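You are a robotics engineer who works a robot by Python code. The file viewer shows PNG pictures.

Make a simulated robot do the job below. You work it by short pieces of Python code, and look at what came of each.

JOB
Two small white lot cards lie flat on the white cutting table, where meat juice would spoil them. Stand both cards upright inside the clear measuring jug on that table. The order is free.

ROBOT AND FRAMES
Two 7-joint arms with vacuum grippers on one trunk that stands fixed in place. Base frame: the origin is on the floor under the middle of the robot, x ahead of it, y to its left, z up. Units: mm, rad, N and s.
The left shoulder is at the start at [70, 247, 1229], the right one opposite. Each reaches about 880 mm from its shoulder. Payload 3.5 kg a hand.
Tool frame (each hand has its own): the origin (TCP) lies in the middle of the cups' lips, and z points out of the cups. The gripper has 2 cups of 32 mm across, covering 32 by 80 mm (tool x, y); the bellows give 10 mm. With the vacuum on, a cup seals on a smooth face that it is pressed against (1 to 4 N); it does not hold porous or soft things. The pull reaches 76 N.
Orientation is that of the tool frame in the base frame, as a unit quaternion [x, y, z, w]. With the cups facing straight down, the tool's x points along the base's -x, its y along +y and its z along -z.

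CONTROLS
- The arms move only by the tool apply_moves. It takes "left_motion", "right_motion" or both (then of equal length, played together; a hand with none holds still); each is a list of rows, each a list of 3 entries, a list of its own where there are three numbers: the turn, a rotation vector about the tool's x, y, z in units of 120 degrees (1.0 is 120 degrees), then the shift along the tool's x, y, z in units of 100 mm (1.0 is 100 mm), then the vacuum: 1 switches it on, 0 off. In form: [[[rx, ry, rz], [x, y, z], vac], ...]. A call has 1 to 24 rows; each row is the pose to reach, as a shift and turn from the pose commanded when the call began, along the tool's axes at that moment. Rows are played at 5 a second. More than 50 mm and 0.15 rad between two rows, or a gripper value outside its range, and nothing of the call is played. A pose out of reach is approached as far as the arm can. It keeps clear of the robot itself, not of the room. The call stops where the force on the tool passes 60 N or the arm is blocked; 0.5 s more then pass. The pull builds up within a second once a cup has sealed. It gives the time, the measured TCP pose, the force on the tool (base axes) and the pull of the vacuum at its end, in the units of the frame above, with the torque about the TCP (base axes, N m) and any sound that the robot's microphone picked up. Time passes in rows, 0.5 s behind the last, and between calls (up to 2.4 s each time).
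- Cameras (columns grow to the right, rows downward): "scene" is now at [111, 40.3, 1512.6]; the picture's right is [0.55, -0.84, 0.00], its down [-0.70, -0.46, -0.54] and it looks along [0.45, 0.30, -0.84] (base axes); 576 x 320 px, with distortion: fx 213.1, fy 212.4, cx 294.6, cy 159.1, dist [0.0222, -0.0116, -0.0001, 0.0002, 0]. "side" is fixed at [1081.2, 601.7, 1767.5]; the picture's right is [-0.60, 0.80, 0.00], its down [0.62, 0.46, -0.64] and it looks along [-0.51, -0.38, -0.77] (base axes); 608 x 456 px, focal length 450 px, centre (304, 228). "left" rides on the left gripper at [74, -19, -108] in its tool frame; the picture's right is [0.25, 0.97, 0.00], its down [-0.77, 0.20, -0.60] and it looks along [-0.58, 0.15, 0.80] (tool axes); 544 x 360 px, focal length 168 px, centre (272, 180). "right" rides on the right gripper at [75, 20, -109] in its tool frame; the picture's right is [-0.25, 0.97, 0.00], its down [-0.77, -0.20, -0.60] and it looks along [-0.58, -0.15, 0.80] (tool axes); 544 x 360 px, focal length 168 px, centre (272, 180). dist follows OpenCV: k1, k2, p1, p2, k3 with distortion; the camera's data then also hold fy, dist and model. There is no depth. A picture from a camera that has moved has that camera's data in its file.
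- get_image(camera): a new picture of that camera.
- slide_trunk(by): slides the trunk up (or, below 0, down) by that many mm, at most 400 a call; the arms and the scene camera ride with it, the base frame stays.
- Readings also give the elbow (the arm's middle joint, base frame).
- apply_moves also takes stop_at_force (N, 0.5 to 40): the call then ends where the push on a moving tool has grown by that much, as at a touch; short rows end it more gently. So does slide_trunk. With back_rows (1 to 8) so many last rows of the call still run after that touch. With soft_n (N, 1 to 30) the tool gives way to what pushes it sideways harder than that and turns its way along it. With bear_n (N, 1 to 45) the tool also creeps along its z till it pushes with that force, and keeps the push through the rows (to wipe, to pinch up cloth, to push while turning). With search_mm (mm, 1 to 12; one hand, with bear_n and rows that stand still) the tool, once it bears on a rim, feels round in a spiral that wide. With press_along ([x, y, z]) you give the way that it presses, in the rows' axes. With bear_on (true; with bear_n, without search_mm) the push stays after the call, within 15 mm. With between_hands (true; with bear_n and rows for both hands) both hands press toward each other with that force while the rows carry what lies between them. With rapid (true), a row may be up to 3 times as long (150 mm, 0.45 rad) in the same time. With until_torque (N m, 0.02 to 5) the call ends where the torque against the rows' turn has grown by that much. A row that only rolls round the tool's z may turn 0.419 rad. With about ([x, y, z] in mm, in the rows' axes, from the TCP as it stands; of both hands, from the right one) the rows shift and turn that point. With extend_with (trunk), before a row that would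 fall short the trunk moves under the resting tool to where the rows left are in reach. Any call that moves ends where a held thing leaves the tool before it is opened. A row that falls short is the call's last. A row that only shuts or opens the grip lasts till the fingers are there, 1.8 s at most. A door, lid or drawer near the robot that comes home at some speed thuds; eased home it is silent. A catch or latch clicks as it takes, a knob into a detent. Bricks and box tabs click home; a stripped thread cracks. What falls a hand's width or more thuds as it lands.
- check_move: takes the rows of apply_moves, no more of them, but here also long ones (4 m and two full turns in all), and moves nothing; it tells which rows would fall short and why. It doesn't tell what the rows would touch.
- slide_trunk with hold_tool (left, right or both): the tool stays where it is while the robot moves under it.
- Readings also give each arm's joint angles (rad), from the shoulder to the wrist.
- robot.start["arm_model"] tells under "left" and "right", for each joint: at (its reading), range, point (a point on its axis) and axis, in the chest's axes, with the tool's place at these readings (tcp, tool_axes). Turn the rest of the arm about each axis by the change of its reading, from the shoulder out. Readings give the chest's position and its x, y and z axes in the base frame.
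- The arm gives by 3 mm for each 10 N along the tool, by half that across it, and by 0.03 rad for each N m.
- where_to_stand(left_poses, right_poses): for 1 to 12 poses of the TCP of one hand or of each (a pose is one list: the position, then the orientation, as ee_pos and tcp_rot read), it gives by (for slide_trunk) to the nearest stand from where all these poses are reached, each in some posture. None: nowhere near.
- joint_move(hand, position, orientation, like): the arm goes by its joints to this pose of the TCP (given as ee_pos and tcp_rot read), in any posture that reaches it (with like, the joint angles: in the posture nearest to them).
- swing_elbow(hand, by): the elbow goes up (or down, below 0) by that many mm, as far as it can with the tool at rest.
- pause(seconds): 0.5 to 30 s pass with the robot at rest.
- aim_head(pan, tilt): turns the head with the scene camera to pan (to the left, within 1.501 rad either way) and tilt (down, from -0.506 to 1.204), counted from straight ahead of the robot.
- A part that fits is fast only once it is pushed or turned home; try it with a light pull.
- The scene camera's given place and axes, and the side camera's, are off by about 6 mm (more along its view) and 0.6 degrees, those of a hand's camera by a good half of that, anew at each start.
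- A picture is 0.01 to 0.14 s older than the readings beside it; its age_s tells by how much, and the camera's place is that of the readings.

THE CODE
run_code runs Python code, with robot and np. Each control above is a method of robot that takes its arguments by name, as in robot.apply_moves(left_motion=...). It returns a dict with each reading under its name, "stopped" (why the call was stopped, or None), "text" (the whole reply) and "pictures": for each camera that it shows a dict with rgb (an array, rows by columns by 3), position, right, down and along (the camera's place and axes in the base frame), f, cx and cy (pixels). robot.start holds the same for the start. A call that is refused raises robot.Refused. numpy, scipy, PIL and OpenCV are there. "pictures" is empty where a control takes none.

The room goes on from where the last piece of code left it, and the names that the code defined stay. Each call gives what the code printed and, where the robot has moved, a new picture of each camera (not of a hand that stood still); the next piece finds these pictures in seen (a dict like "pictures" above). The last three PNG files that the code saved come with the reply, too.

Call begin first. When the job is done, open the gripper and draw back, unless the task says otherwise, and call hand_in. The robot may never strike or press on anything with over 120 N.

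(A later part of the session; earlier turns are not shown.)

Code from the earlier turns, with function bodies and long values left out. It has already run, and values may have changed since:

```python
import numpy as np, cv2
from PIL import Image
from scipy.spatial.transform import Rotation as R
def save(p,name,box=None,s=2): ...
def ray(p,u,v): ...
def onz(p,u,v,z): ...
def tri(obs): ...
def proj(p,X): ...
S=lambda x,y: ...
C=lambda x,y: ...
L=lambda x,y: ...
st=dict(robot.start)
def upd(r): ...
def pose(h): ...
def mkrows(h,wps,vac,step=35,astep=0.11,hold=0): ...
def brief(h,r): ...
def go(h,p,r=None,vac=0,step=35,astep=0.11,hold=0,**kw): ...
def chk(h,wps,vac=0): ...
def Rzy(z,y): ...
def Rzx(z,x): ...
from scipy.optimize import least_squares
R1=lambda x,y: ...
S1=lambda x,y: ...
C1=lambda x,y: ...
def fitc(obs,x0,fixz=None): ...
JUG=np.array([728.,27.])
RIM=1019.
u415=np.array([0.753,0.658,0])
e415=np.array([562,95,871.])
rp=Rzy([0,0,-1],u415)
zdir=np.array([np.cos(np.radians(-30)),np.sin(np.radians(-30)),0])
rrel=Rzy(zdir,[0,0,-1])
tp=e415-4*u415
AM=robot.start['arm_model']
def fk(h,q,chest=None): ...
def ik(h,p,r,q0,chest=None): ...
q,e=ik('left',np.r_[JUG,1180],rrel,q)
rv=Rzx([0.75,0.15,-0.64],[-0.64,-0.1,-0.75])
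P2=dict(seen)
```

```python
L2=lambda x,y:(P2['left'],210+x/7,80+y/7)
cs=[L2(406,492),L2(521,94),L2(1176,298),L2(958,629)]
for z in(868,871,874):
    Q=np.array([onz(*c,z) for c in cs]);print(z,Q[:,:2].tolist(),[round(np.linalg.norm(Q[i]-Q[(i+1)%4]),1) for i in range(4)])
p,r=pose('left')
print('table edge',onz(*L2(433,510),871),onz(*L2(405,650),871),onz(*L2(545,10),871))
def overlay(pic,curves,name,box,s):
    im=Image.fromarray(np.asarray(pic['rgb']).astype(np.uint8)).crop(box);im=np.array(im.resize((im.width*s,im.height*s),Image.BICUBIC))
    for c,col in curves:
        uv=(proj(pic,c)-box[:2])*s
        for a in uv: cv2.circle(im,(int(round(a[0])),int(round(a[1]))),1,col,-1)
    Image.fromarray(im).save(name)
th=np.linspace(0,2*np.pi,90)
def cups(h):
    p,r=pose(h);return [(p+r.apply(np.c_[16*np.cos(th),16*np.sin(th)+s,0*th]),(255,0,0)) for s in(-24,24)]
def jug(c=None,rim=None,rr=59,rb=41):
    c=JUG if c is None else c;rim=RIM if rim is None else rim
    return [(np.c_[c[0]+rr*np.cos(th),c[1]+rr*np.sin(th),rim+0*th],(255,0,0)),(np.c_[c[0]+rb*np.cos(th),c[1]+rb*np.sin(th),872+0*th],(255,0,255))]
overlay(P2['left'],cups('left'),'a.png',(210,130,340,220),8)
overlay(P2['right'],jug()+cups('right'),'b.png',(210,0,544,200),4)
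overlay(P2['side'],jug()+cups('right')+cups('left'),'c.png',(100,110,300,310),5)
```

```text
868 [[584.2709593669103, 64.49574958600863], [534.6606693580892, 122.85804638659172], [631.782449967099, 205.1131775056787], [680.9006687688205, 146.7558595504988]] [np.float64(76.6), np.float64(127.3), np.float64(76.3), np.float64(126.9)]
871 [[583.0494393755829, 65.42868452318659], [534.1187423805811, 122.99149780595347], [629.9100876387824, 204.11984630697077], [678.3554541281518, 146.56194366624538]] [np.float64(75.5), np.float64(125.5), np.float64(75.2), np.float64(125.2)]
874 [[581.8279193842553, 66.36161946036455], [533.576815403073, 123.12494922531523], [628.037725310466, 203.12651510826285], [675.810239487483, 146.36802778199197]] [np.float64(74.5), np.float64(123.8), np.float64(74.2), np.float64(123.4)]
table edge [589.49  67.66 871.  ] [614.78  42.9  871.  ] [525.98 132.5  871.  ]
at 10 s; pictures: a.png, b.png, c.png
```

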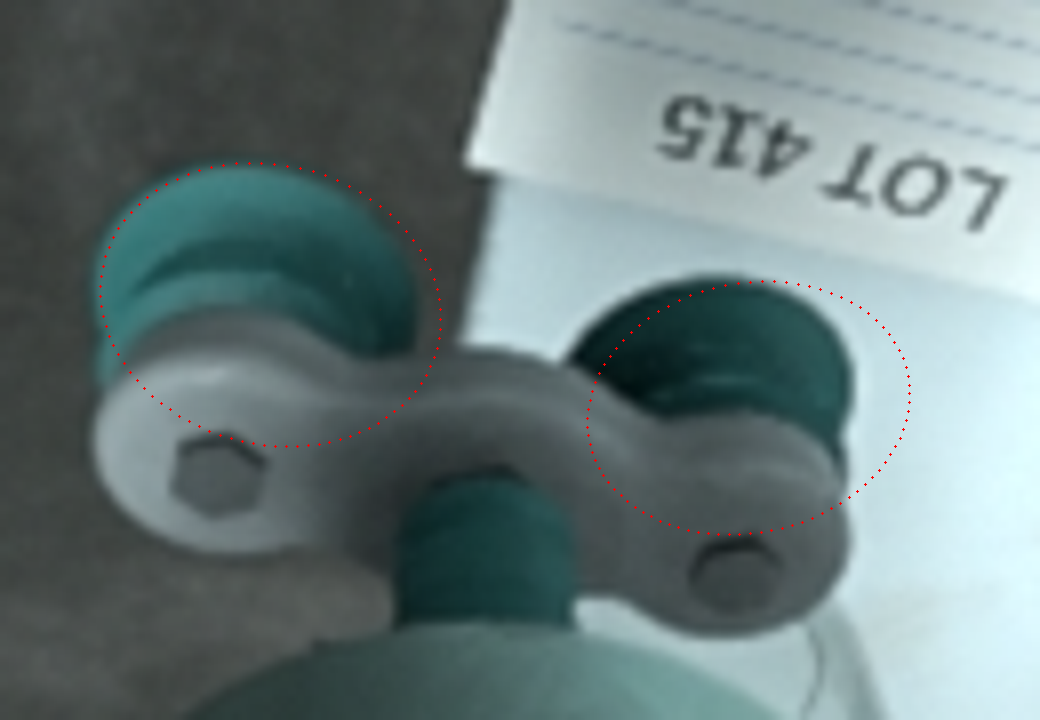

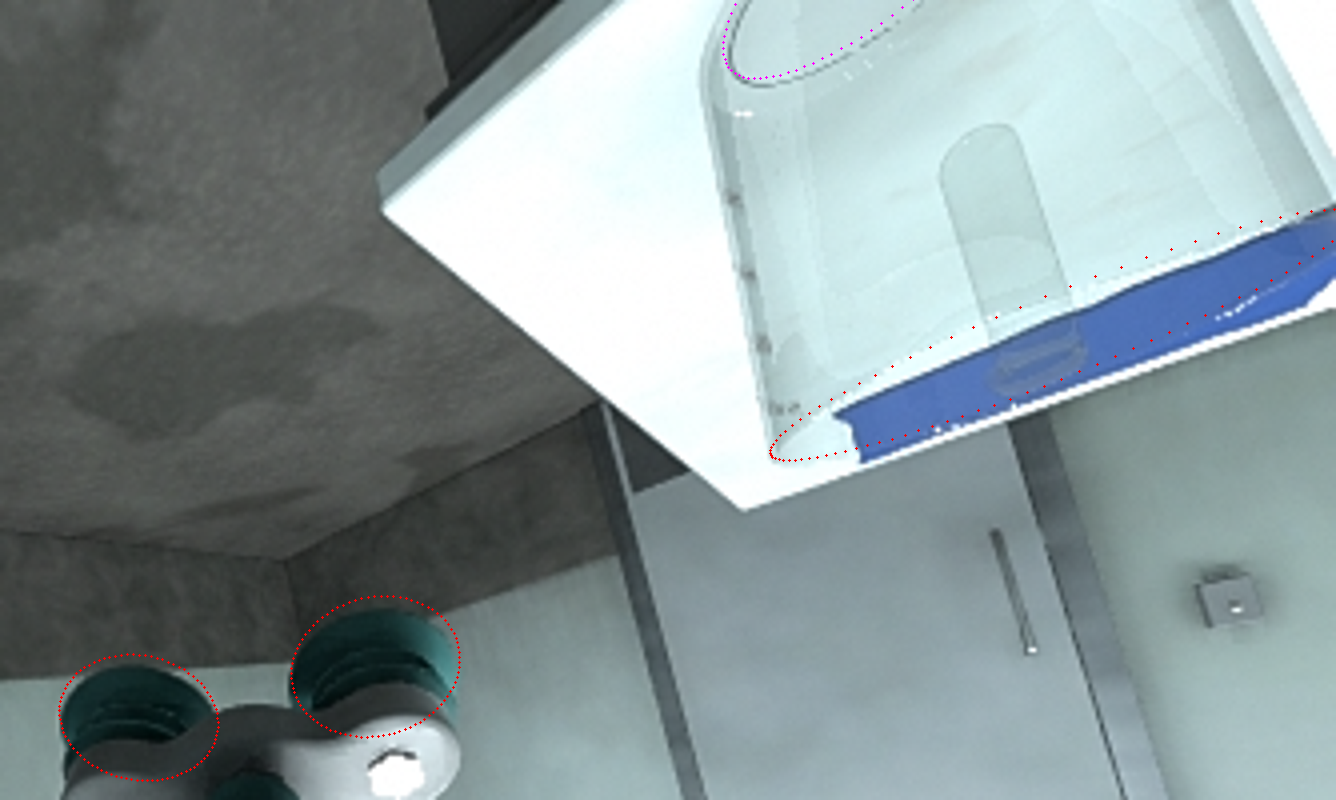

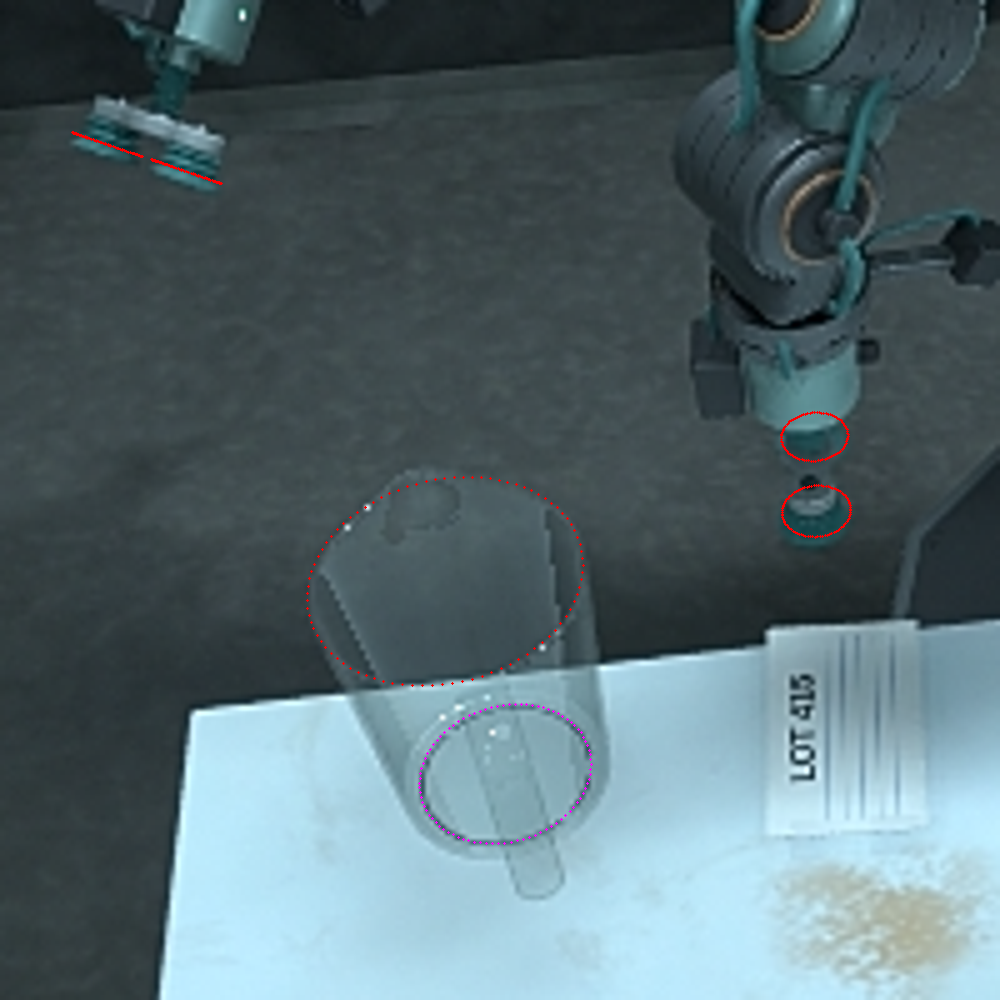

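```python
u415=np.array([0.763,0.646,0]); rp=Rzy([0,0,-1],u415)
tp=np.array([560.8,96,871.])-3*u415
go('left',tp+[0,0,18],rp,step=20,hold=2)
P3={'left':robot.get_image(camera='left')['pictures']['left']}
overlay(P3['left'],cups('left'),'a.png',(200,110,420,250),6)
```

```text
left t 11.6 pos [558.3  94.3 887.6] q [0.418, 0.909, 0.0, -0.003] F [0.3, -0.5, 0.1] pull 0.1 stop None elbow [394.5, 162.4, 1363.6] j [2.042, -0.223, 0.208, 1.562, 0.094, -0.471, -0.613] chest 1229.7
  | ["left joints allow a turn about the tool's z of: [1.047, -4.189]"]
at 12 s; pictures: scene, left, side, a.png
```

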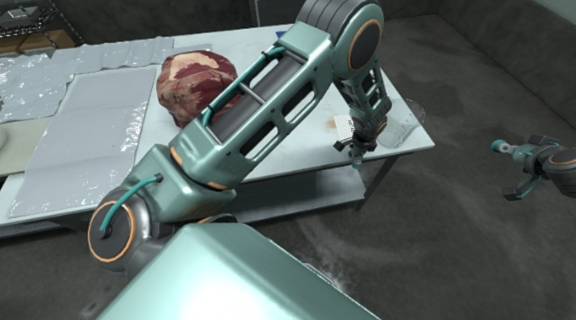

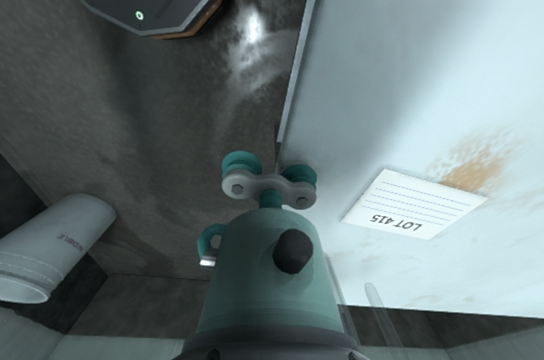

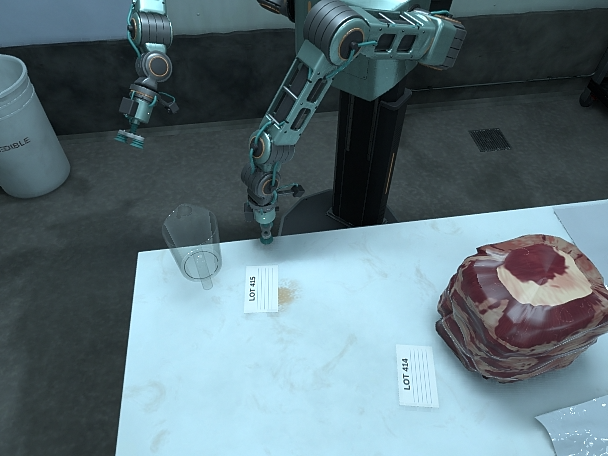

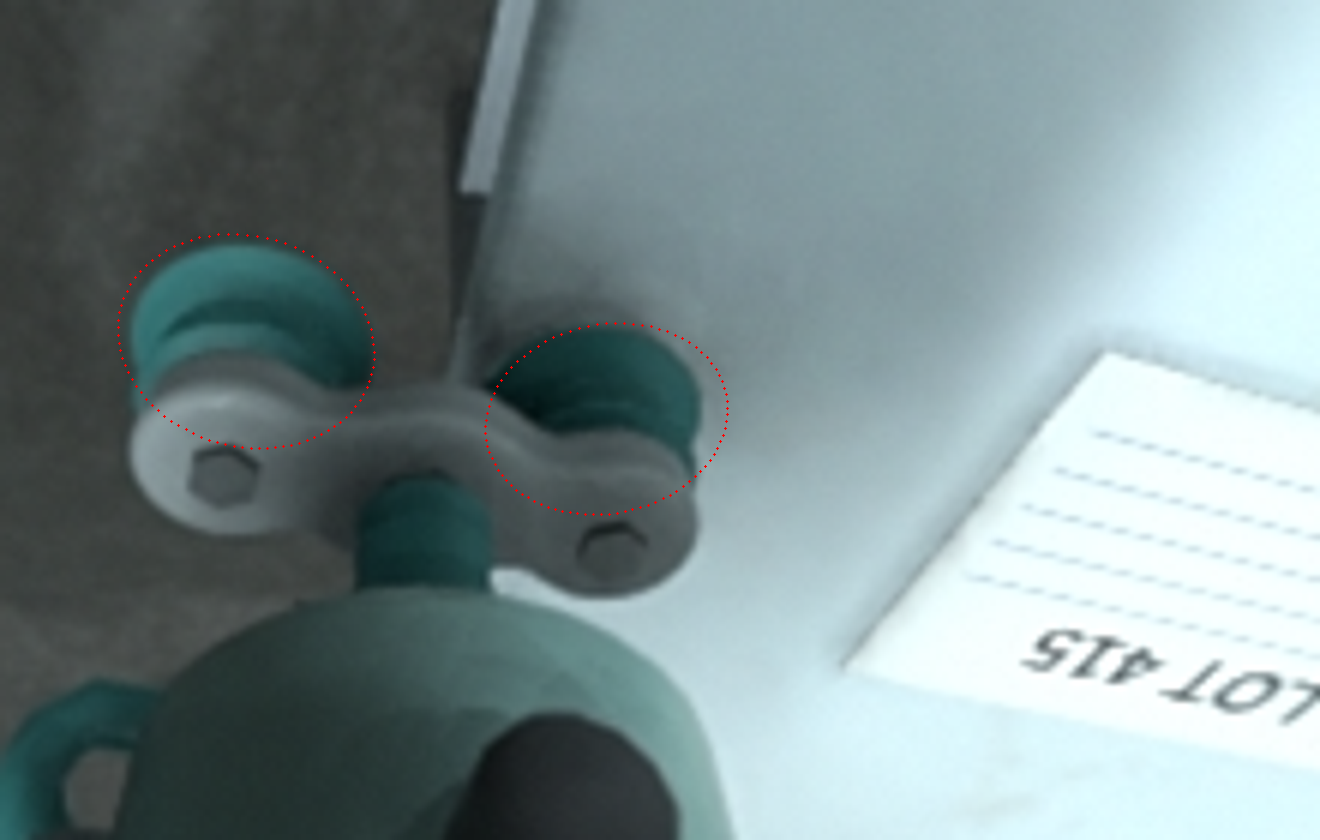

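```python
def pic(c): return robot.get_image(camera=c)['pictures'][c]
go('left',tp+[0,0,110],rp,step=20,hold=2)
a=pic('left'); upd(robot.pause(seconds=3)); b=pic('left')
P4={'left':b,'side':pic('side')}
save(a,'a.png',(290,100,470,220),7);save(b,'b.png',(290,100,470,220),7)
save(P4['side'],'c.png',(150,190,460,430),4)
```

```text
left t 13.4 pos [557.1  95.2 980.1] q [0.42, 0.907, -0.001, 0.002] F [0.5, 0.4, 0.0] pull 0.1 stop None elbow [360.5, 170.6, 1431.4] j [2.265, -0.194, 0.248, 1.66, 0.08, -0.586, -0.606] chest 1229.7
  | ["left joints allow a turn about the tool's z of: [1.047, -4.189]"]
at 16 s; pictures: scene, left, side, a.png, b.png, c.png
```

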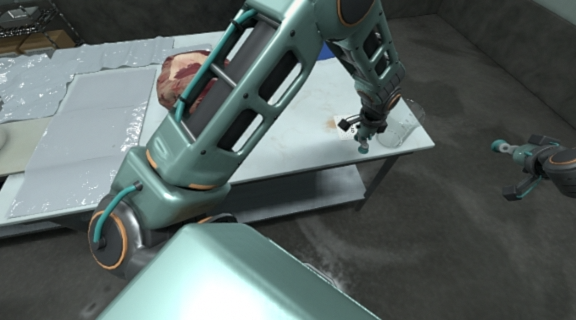

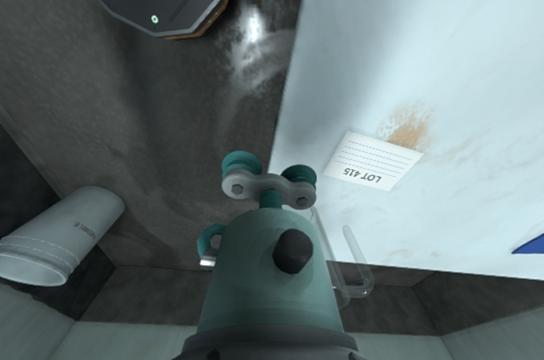

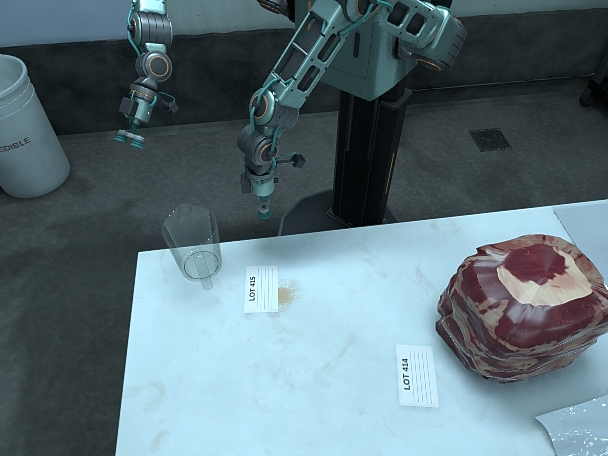

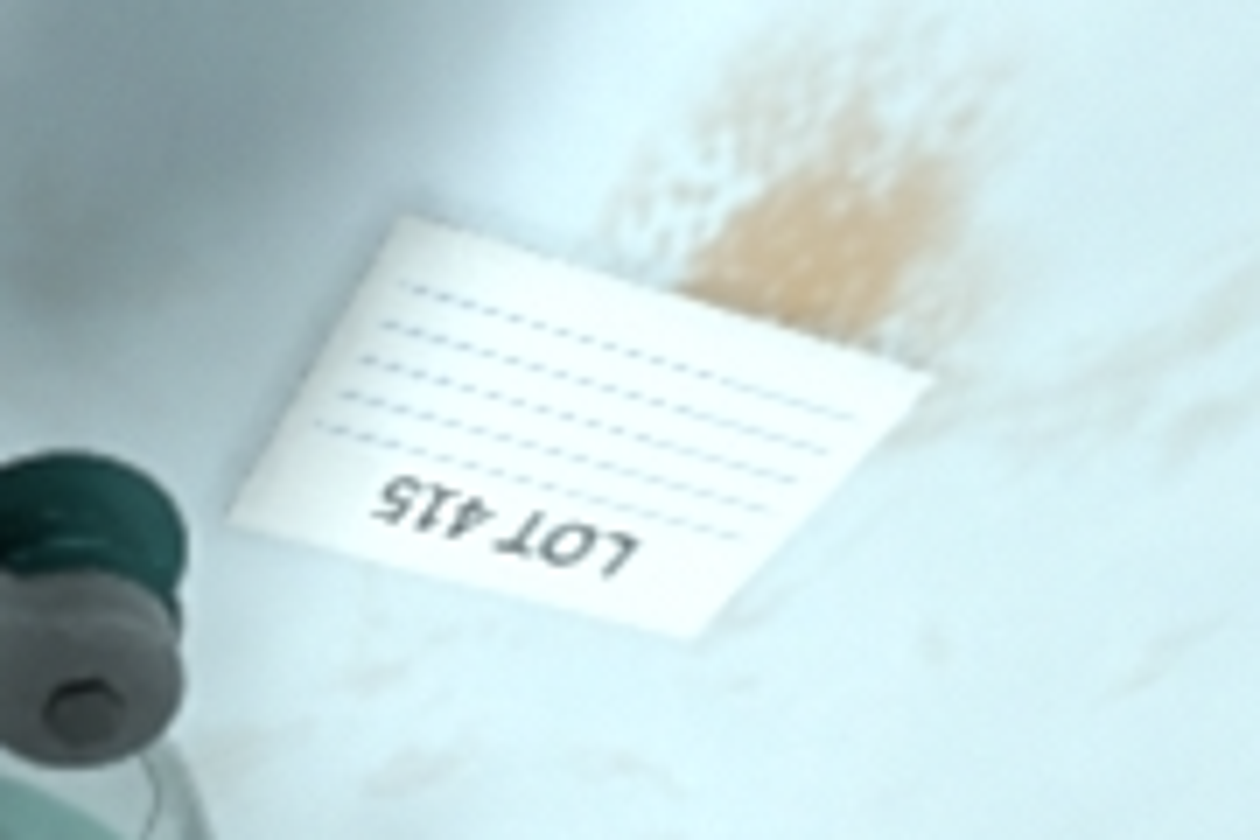

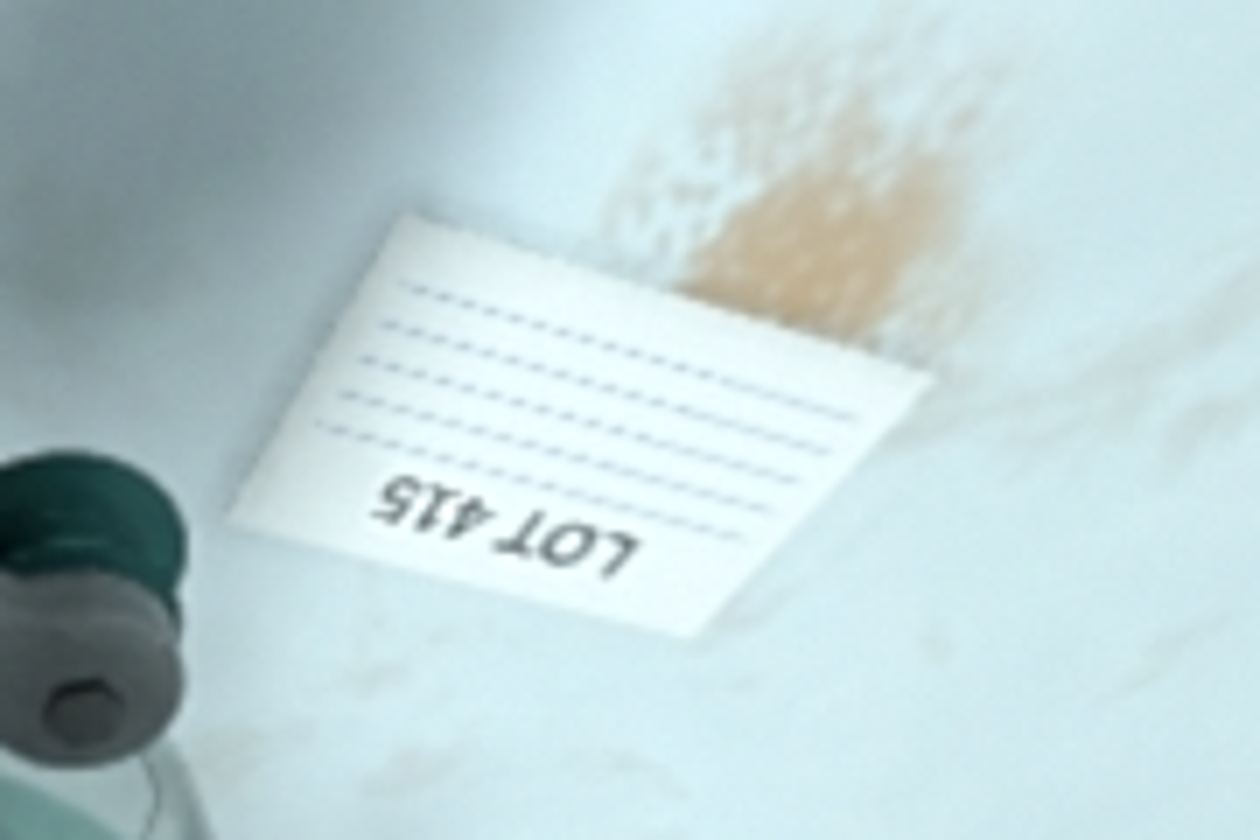

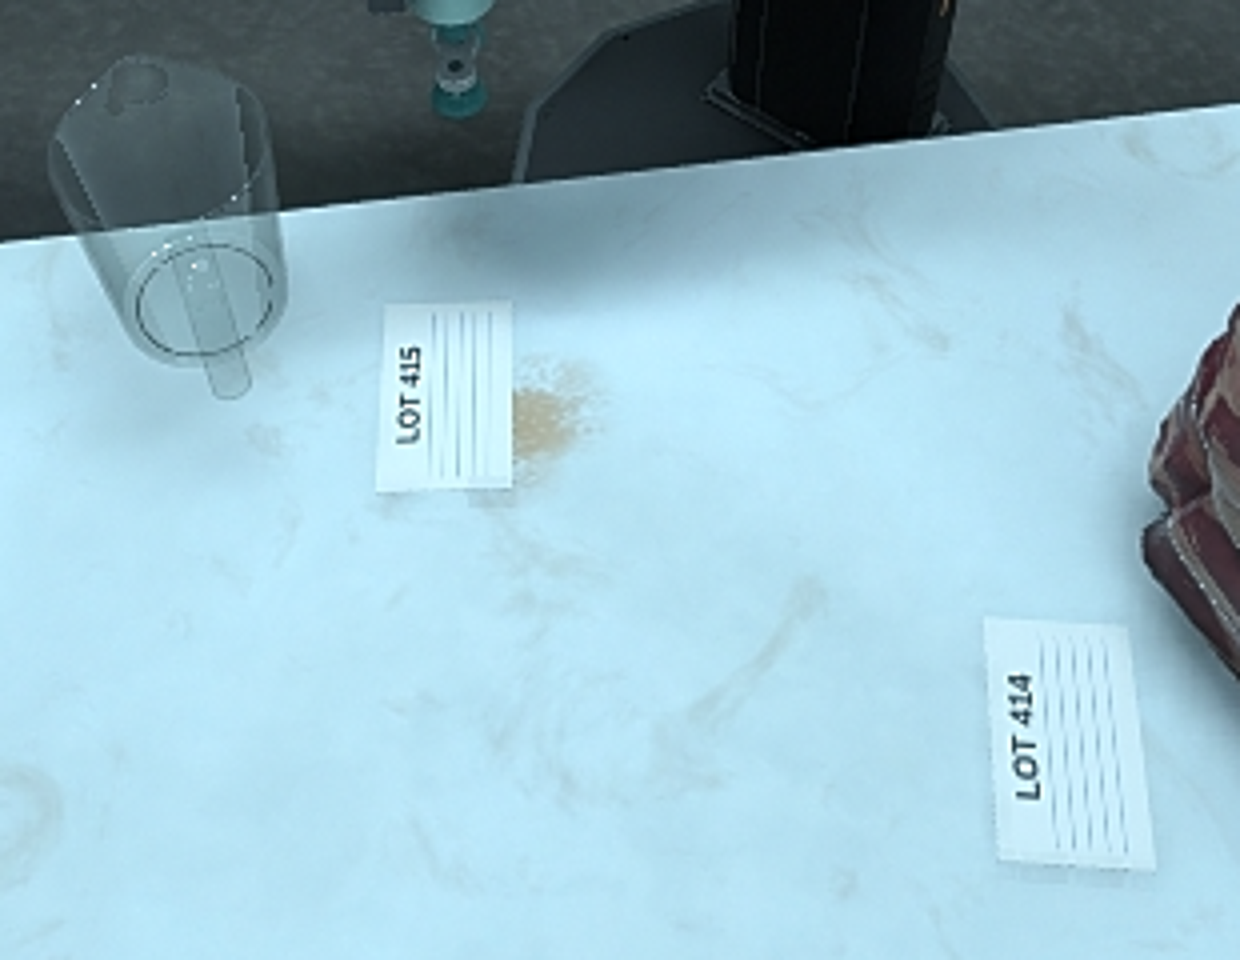

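```python
L4=lambda x,y:(P4['left'],290+x/7,100+y/7)
S4=lambda x,y:(P4['side'],150+x/4,190+y/4)
Q=np.array([onz(*c,871) for c in[L4(226,520),L4(403,212),L4(938,375),L4(694,640)]]);print(Q)
Q2=np.array([onz(*c,871) for c in[S4(385,304),S4(512,301),S4(512,488),S4(376,492)]]);print(Q2)
print('side, old',np.array([onz(*c,871) for c in[S(493,223),S(613,216),S(623,381),S(493,387)]]))
e=(Q[0]+Q[1])/2;u=(Q[2]+Q[3])/2-e;u/=np.linalg.norm(u);print(e,u)
u415=u;e415=e+2.5*u;rp=Rzy([0,0,-1],u415);tp=e415-2*u415
print('dist to jug',np.linalg.norm(tp[:2]-JUG))
chk('left',[(tp+[0,0,110],rp),(tp,rp)])
```

```text
[[664.98 114.04 871.  ]
 [618.32 171.84 871.  ]
 [715.42 250.03 871.  ]
 [763.61 192.16 871.  ]]
[[665.65 117.36 871.  ]
 [618.04 177.45 871.  ]
 [717.13 257.28 871.  ]
 [764.57 197.95 871.  ]]
side, old [[584.6   69.57 871.  ]
 [534.37 127.28 871.  ]
 [629.52 210.36 871.  ]
 [678.99 151.21 871.  ]]
[641.65 142.94 871.  ] [0.78 0.62 0.  ]
dist to jug 144.5824660528221
every row is in reach
at 16 s; pictures: scene, side
```

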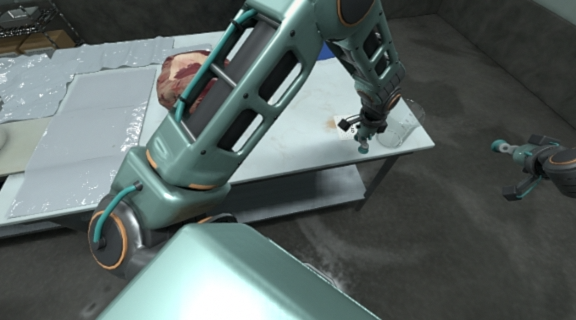

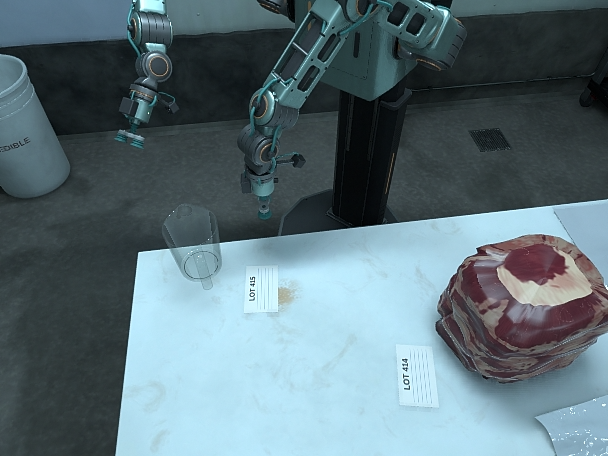

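```python
go('left',tp+[0,0,110],rp,step=20)
go('left',tp+[0,0,20],rp,step=15,hold=2)
P5={'left':pic('left'),'side':pic('side')}
overlay(P5['left'],cups('left'),'a.png',(200,110,420,250),6)
save(P5['side'],'b.png',(150,140,350,330),5)
```

```text
left t 17.8 pos [642.6 140.4 983.1] q [0.436, 0.9, 0.001, 0.001] F [-0.4, 0.2, 0.2] pull 0.1 stop None elbow [388.9, 193.7, 1387.3] j [2.112, -0.143, 0.119, 1.316, 0.042, -0.787, -0.745] chest 1229.7
  | ["left joints allow a turn about the tool's z of: [2.443, -4.538]"]
left t 20.0 pos [640.9 145.6 891.8] q [0.432, 0.902, 0.0, 0.0] F [-0.6, -0.2, 0.3] pull 0.0 stop None elbow [412.3, 190.7, 1319.5] j [1.922, -0.152, 0.089, 1.243, 0.04, -0.674, -0.747] chest 1229.7
  | ["left joints allow a turn about the tool's z of: [2.793, -4.712]"]
at 20 s; pictures: scene, left, side, a.png, b.png
```

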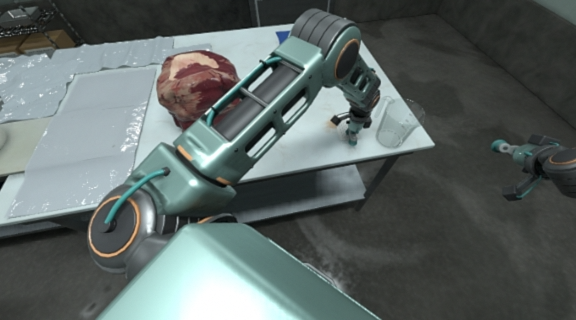

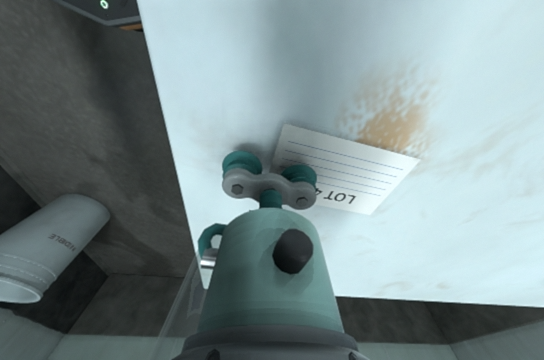

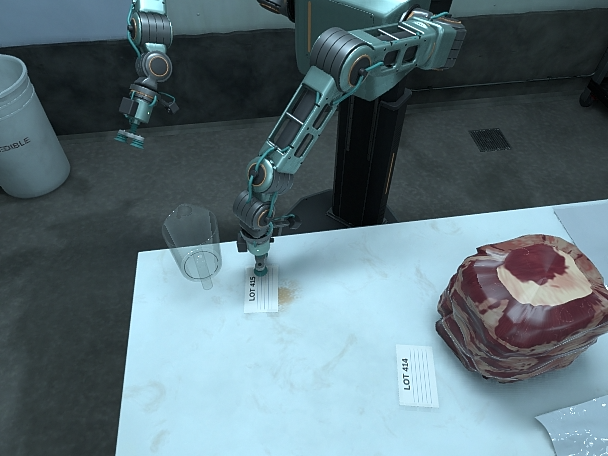

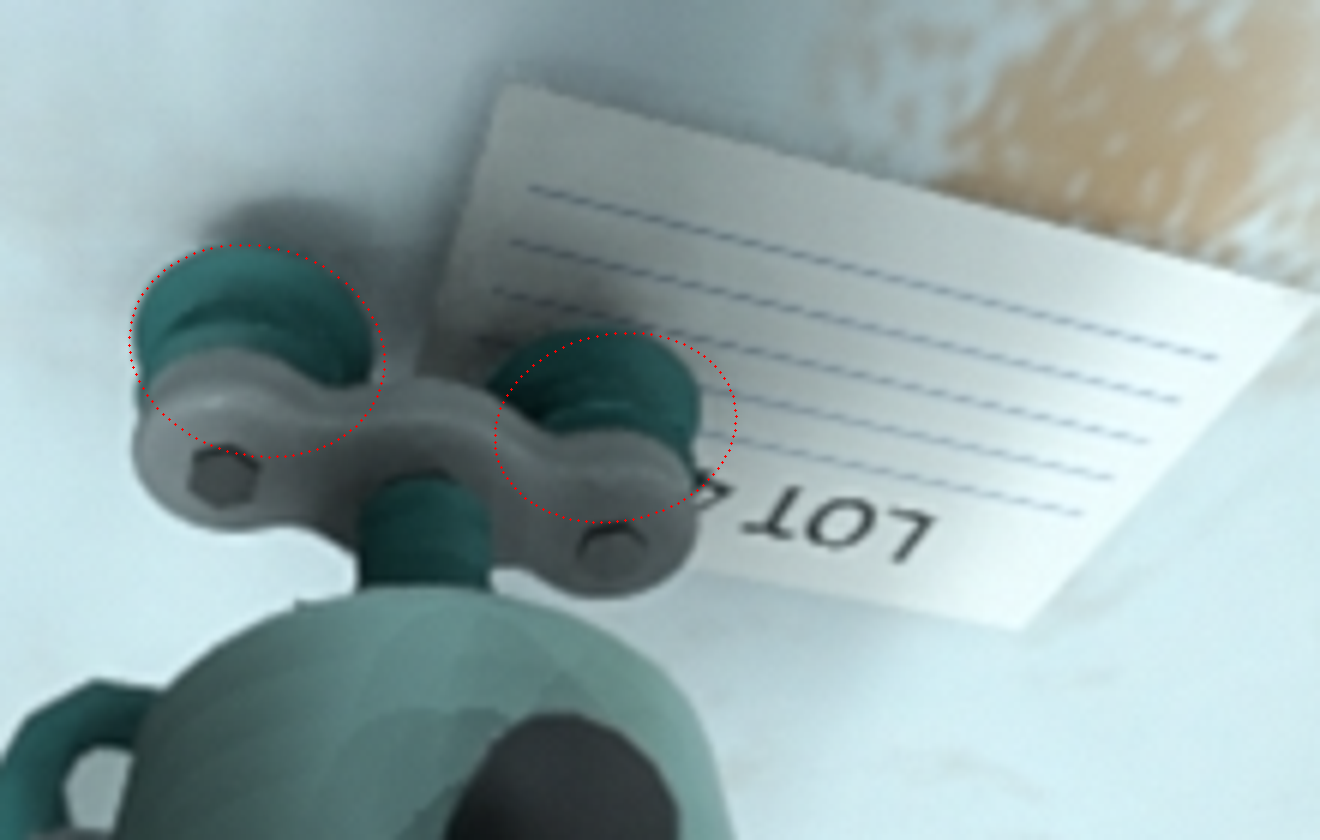

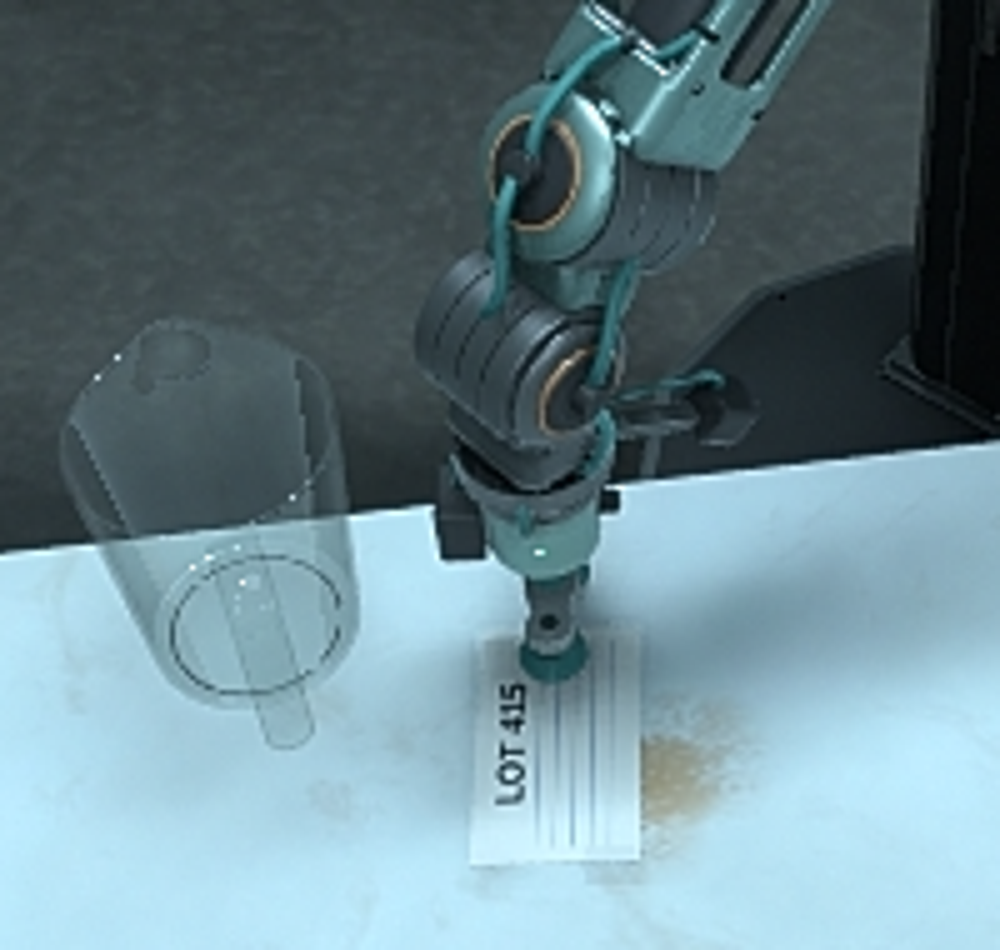

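```python
def rel(h,d=(0,0,0),vac=0,n=1,hold=0,rot=(0,0,0),**kw):
    d=np.array(d,float);rot=np.array(rot,float)
    rows=[[(rot*i/n/np.radians(120)).tolist(),(d*i/n/100).tolist(),vac] for i in range(1,n+1)]
    r=upd(robot.apply_moves(**{h+'_motion':rows+[rows[-1]]*hold},**kw));brief(h,r);return r
rel('left',(0,0,14),0,n=3)
rel('left',(0,0,14),0,n=10,stop_at_force=3)
r=rel('left',(0,0,0),0,n=3);print(r['left_wrist_torque'])
P6={'left':pic('left')}
save(P6['left'],'a.png',(200,110,440,250),6)
```

```text
left t 21.0 pos [642.1 146.1 877.3] q [0.432, 0.902, 0.0, 0.0] F [-0.4, 0.0, -0.4] pull 0.1 stop None elbow [411.5, 190.0, 1309.5] j [1.887, -0.154, 0.084, 1.218, 0.04, -0.665, -0.747] chest 1229.7
  | ["left joints allow a turn about the tool's z of: [2.793, -4.712]"]
left t 22.9 pos [641.2 144.1 872.2] q [0.432, 0.902, 0.0, 0.001] F [-1.1, 1.2, 3.6] pull 0.2 stop stopped in row 7 (left hand): the force on the tool changed by as much as was asked; the commanded pose now lies on the row's line, as far along as the tool got elbow [415.3, 190.0, 1307.5] j [1.874, -0.155, 0.082, 1.208, 0.042, -0.66, -0.745] chest 1230.9
  | ["left joints allow a turn about the tool's z of: [2.793, -4.887]", "stopped in row 7 (left hand): the force on the tool changed by as much as was asked; the commanded pose now lies on the row's line, as far along as the tool got"]
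left t 23.9 pos [641.2 144.1 872.2] q [0.432, 0.902, 0.0, 0.001] F [-0.2, 0.4, 2.7] pull 0.1 stop None elbow [415.3, 190.0, 1307.5] j [1.874, -0.155, 0.082, 1.208, 0.042, -0.66, -0.745] chest 1230.9
  | ["left joints allow a turn about the tool's z of: [2.793, -4.887]"]
[0.0, -0.01, -0.05]
at 24 s; pictures: scene, left, side, a.png
```

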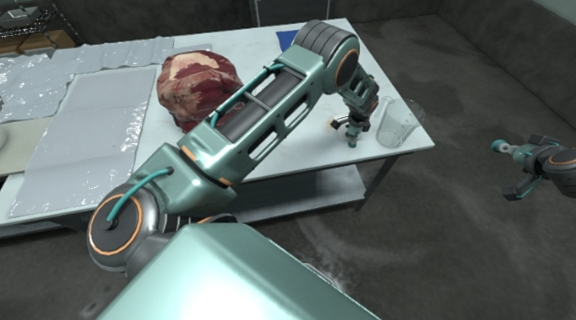

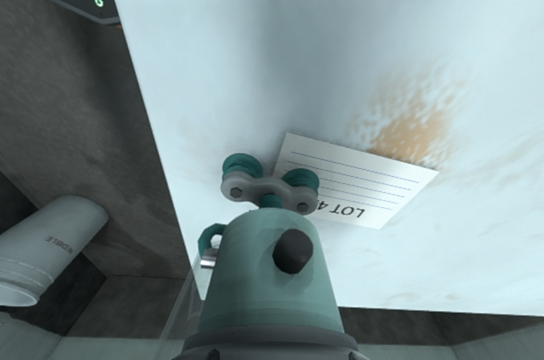

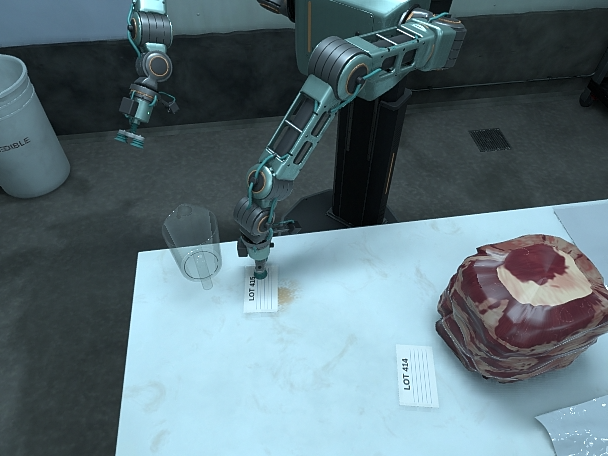

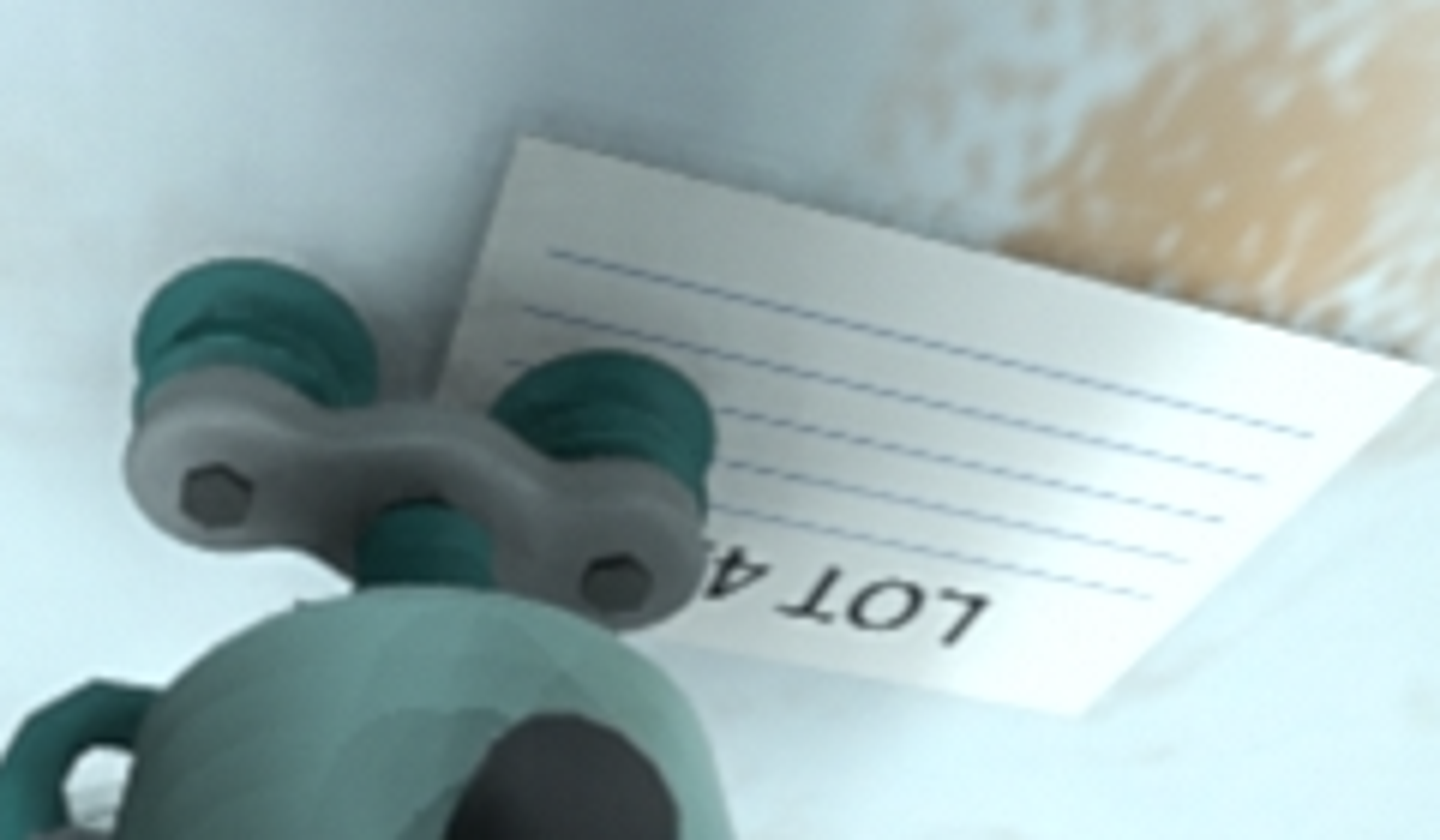

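```python
r=rel('left',(0,0,0),1,n=7);print(r['left_wrist_torque'])
```

```text
left t 25.6 pos [641.3 144.2 871.9] q [0.432, 0.902, 0.0, 0.002] F [-0.2, -0.1, 0.1] pull 37.5 stop None elbow [415.3, 190.0, 1307.5] j [1.874, -0.155, 0.082, 1.21, 0.042, -0.656, -0.747] chest 1230.9
  | ["left joints allow a turn about the tool's z of: [2.793, -4.887]"]
[-0.03, -0.14, 0.02]
at 26 s; pictures: scene, left, side
```

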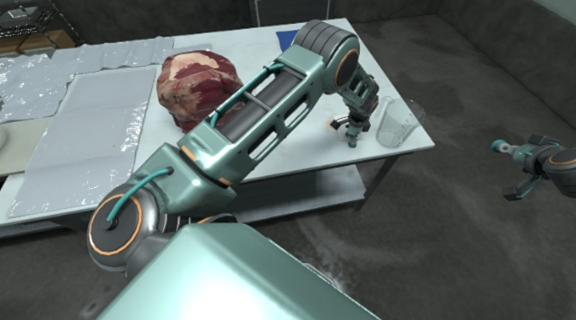

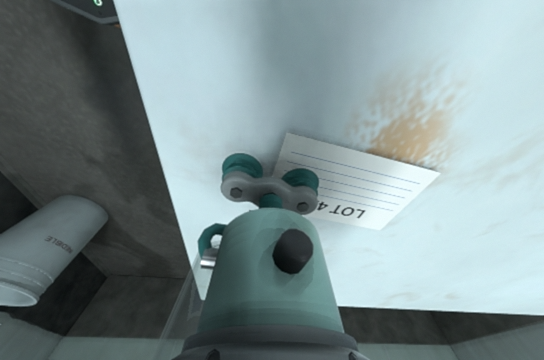

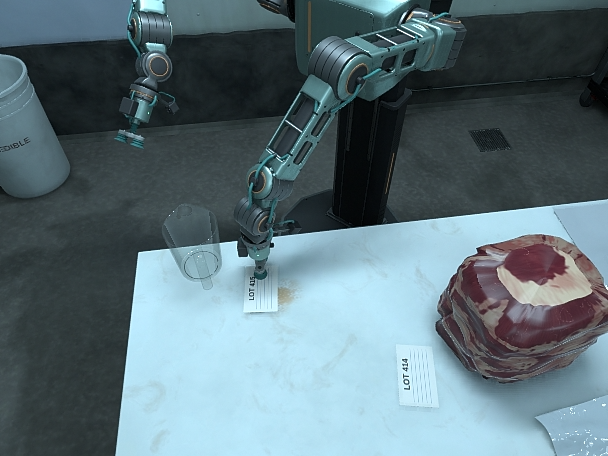

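```python
r=rel('left',(0,0,-20),1,n=10,stop_at_force=4)
if not r['stopped']: r=rel('left',(0,0,-30),1,n=5,hold=2)
P6={'left':pic('left'),'side':pic('side')}
save(P6['left'],'a.png',(200,110,460,250),5)
save(P6['side'],'b.png',(150,140,350,330),5)
```

```text
left t 26.7 pos [641.4 144.2 872.3] q [0.433, 0.901, 0.001, 0.003] F [-1.4, 1.2, 0.5] pull 37.9 stop stopped in row 3 (left hand): the force on the tool changed by as much as was asked; the commanded pose now lies on the row's line, as far along as the tool got elbow [413.2, 190.0, 1308.2] j [1.876, -0.157, 0.082, 1.213, 0.042, -0.654, -0.745] chest 1231.0
  | ["left joints allow a turn about the tool's z of: [2.793, -4.712]", "stopped in row 3 (left hand): the force on the tool changed by as much as was asked; the commanded pose now lies on the row's line, as far along as the tool got"]
at 27 s; pictures: scene, side, a.png, b.png
```

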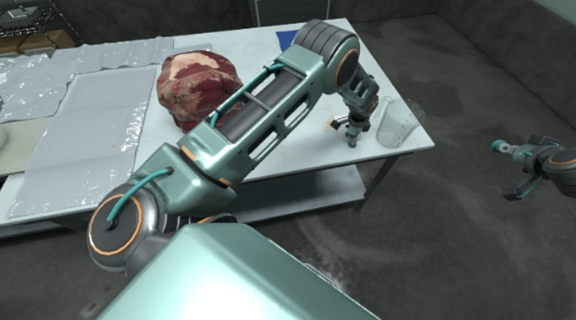

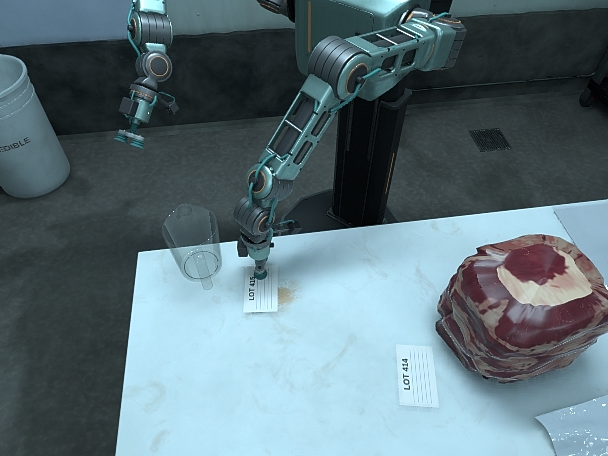

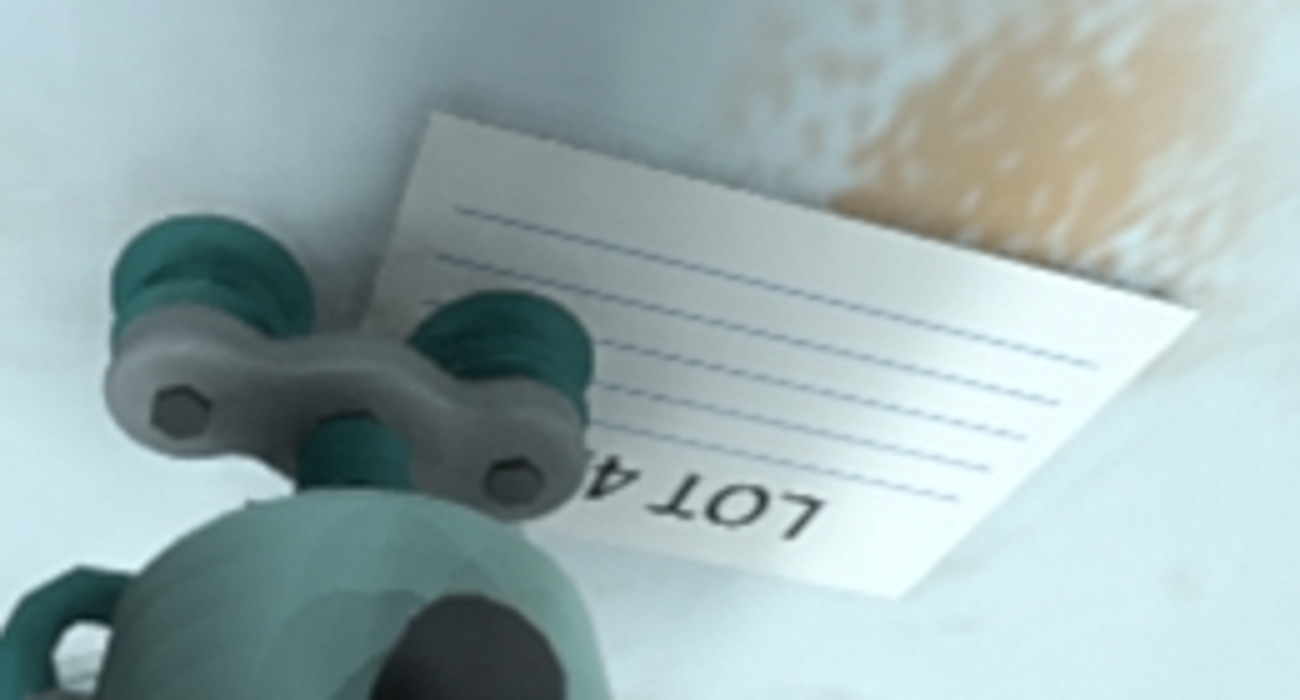

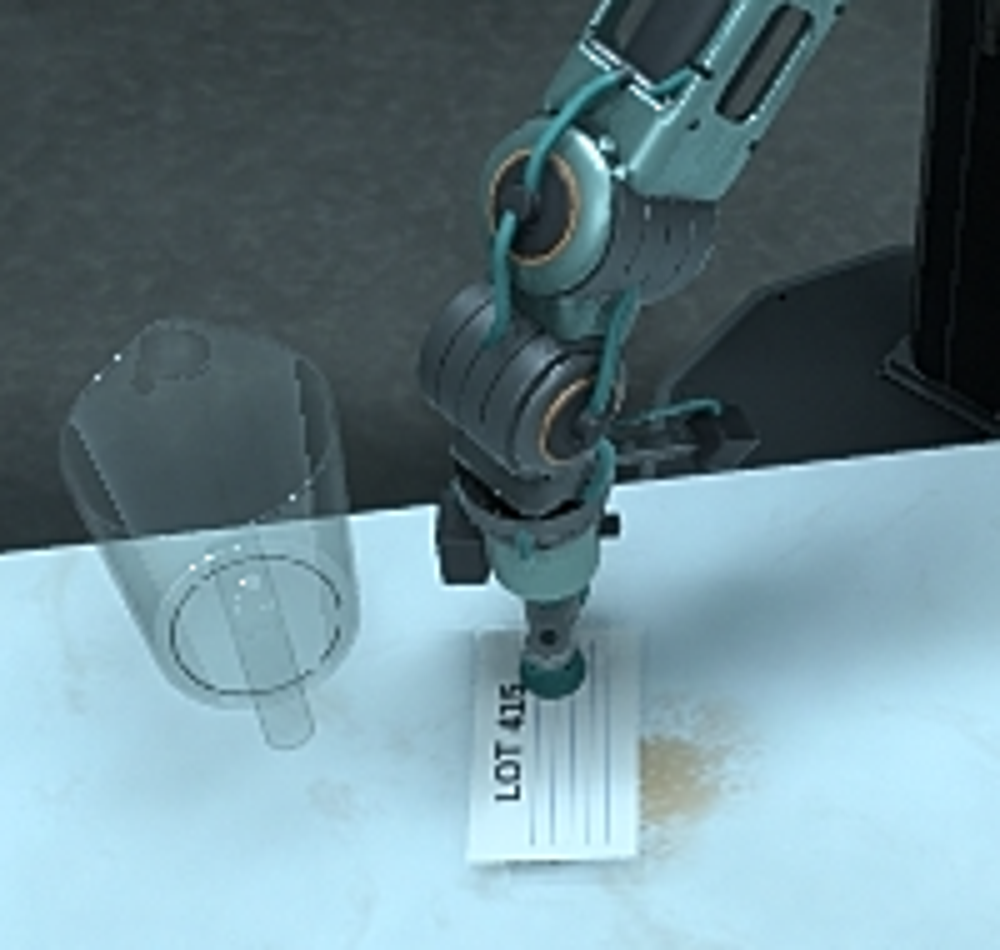

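```python
r=rel('left',(0,0,0),1,n=3);print(r['left_wrist_torque'])
for i in range(3):
    r=rel('left',(0,0,-2),1,n=2,hold=3);print(r['left_wrist_torque'])
    if r['left_wrist_force'][2]<-3.5: break
P6={'left':pic('left'),'side':pic('side')}
save(P6['left'],'a.png',(200,110,460,250),5)
save(P6['side'],'b.png',(150,140,350,330),5)
```

```text
left t 27.4 pos [641.4 144.2 872.4] q [0.433, 0.901, 0.001, 0.003] F [-0.1, 0.9, 0.8] pull 37.7 stop None elbow [413.2, 190.0, 1308.2] j [1.876, -0.157, 0.082, 1.211, 0.042, -0.654, -0.745] chest 1230.9
  | ["left joints allow a turn about the tool's z of: [2.793, -4.712]"]
[0.05, -0.11, -0.04]
left t 28.5 pos [641.9 143.8 873.2] q [0.432, 0.902, 0.002, 0.002] F [-0.9, 0.3, -4.0] pull 37.4 stop None elbow [414.4, 188.1, 1307.6] j [1.88, -0.159, 0.082, 1.215, 0.042, -0.653, -0.745] chest 1230.6
  | ["left joints allow a turn about the tool's z of: [2.793, -4.712]"]
[0.08, -0.21, 0.01]
at 29 s; pictures: scene, side, a.png, b.png
```

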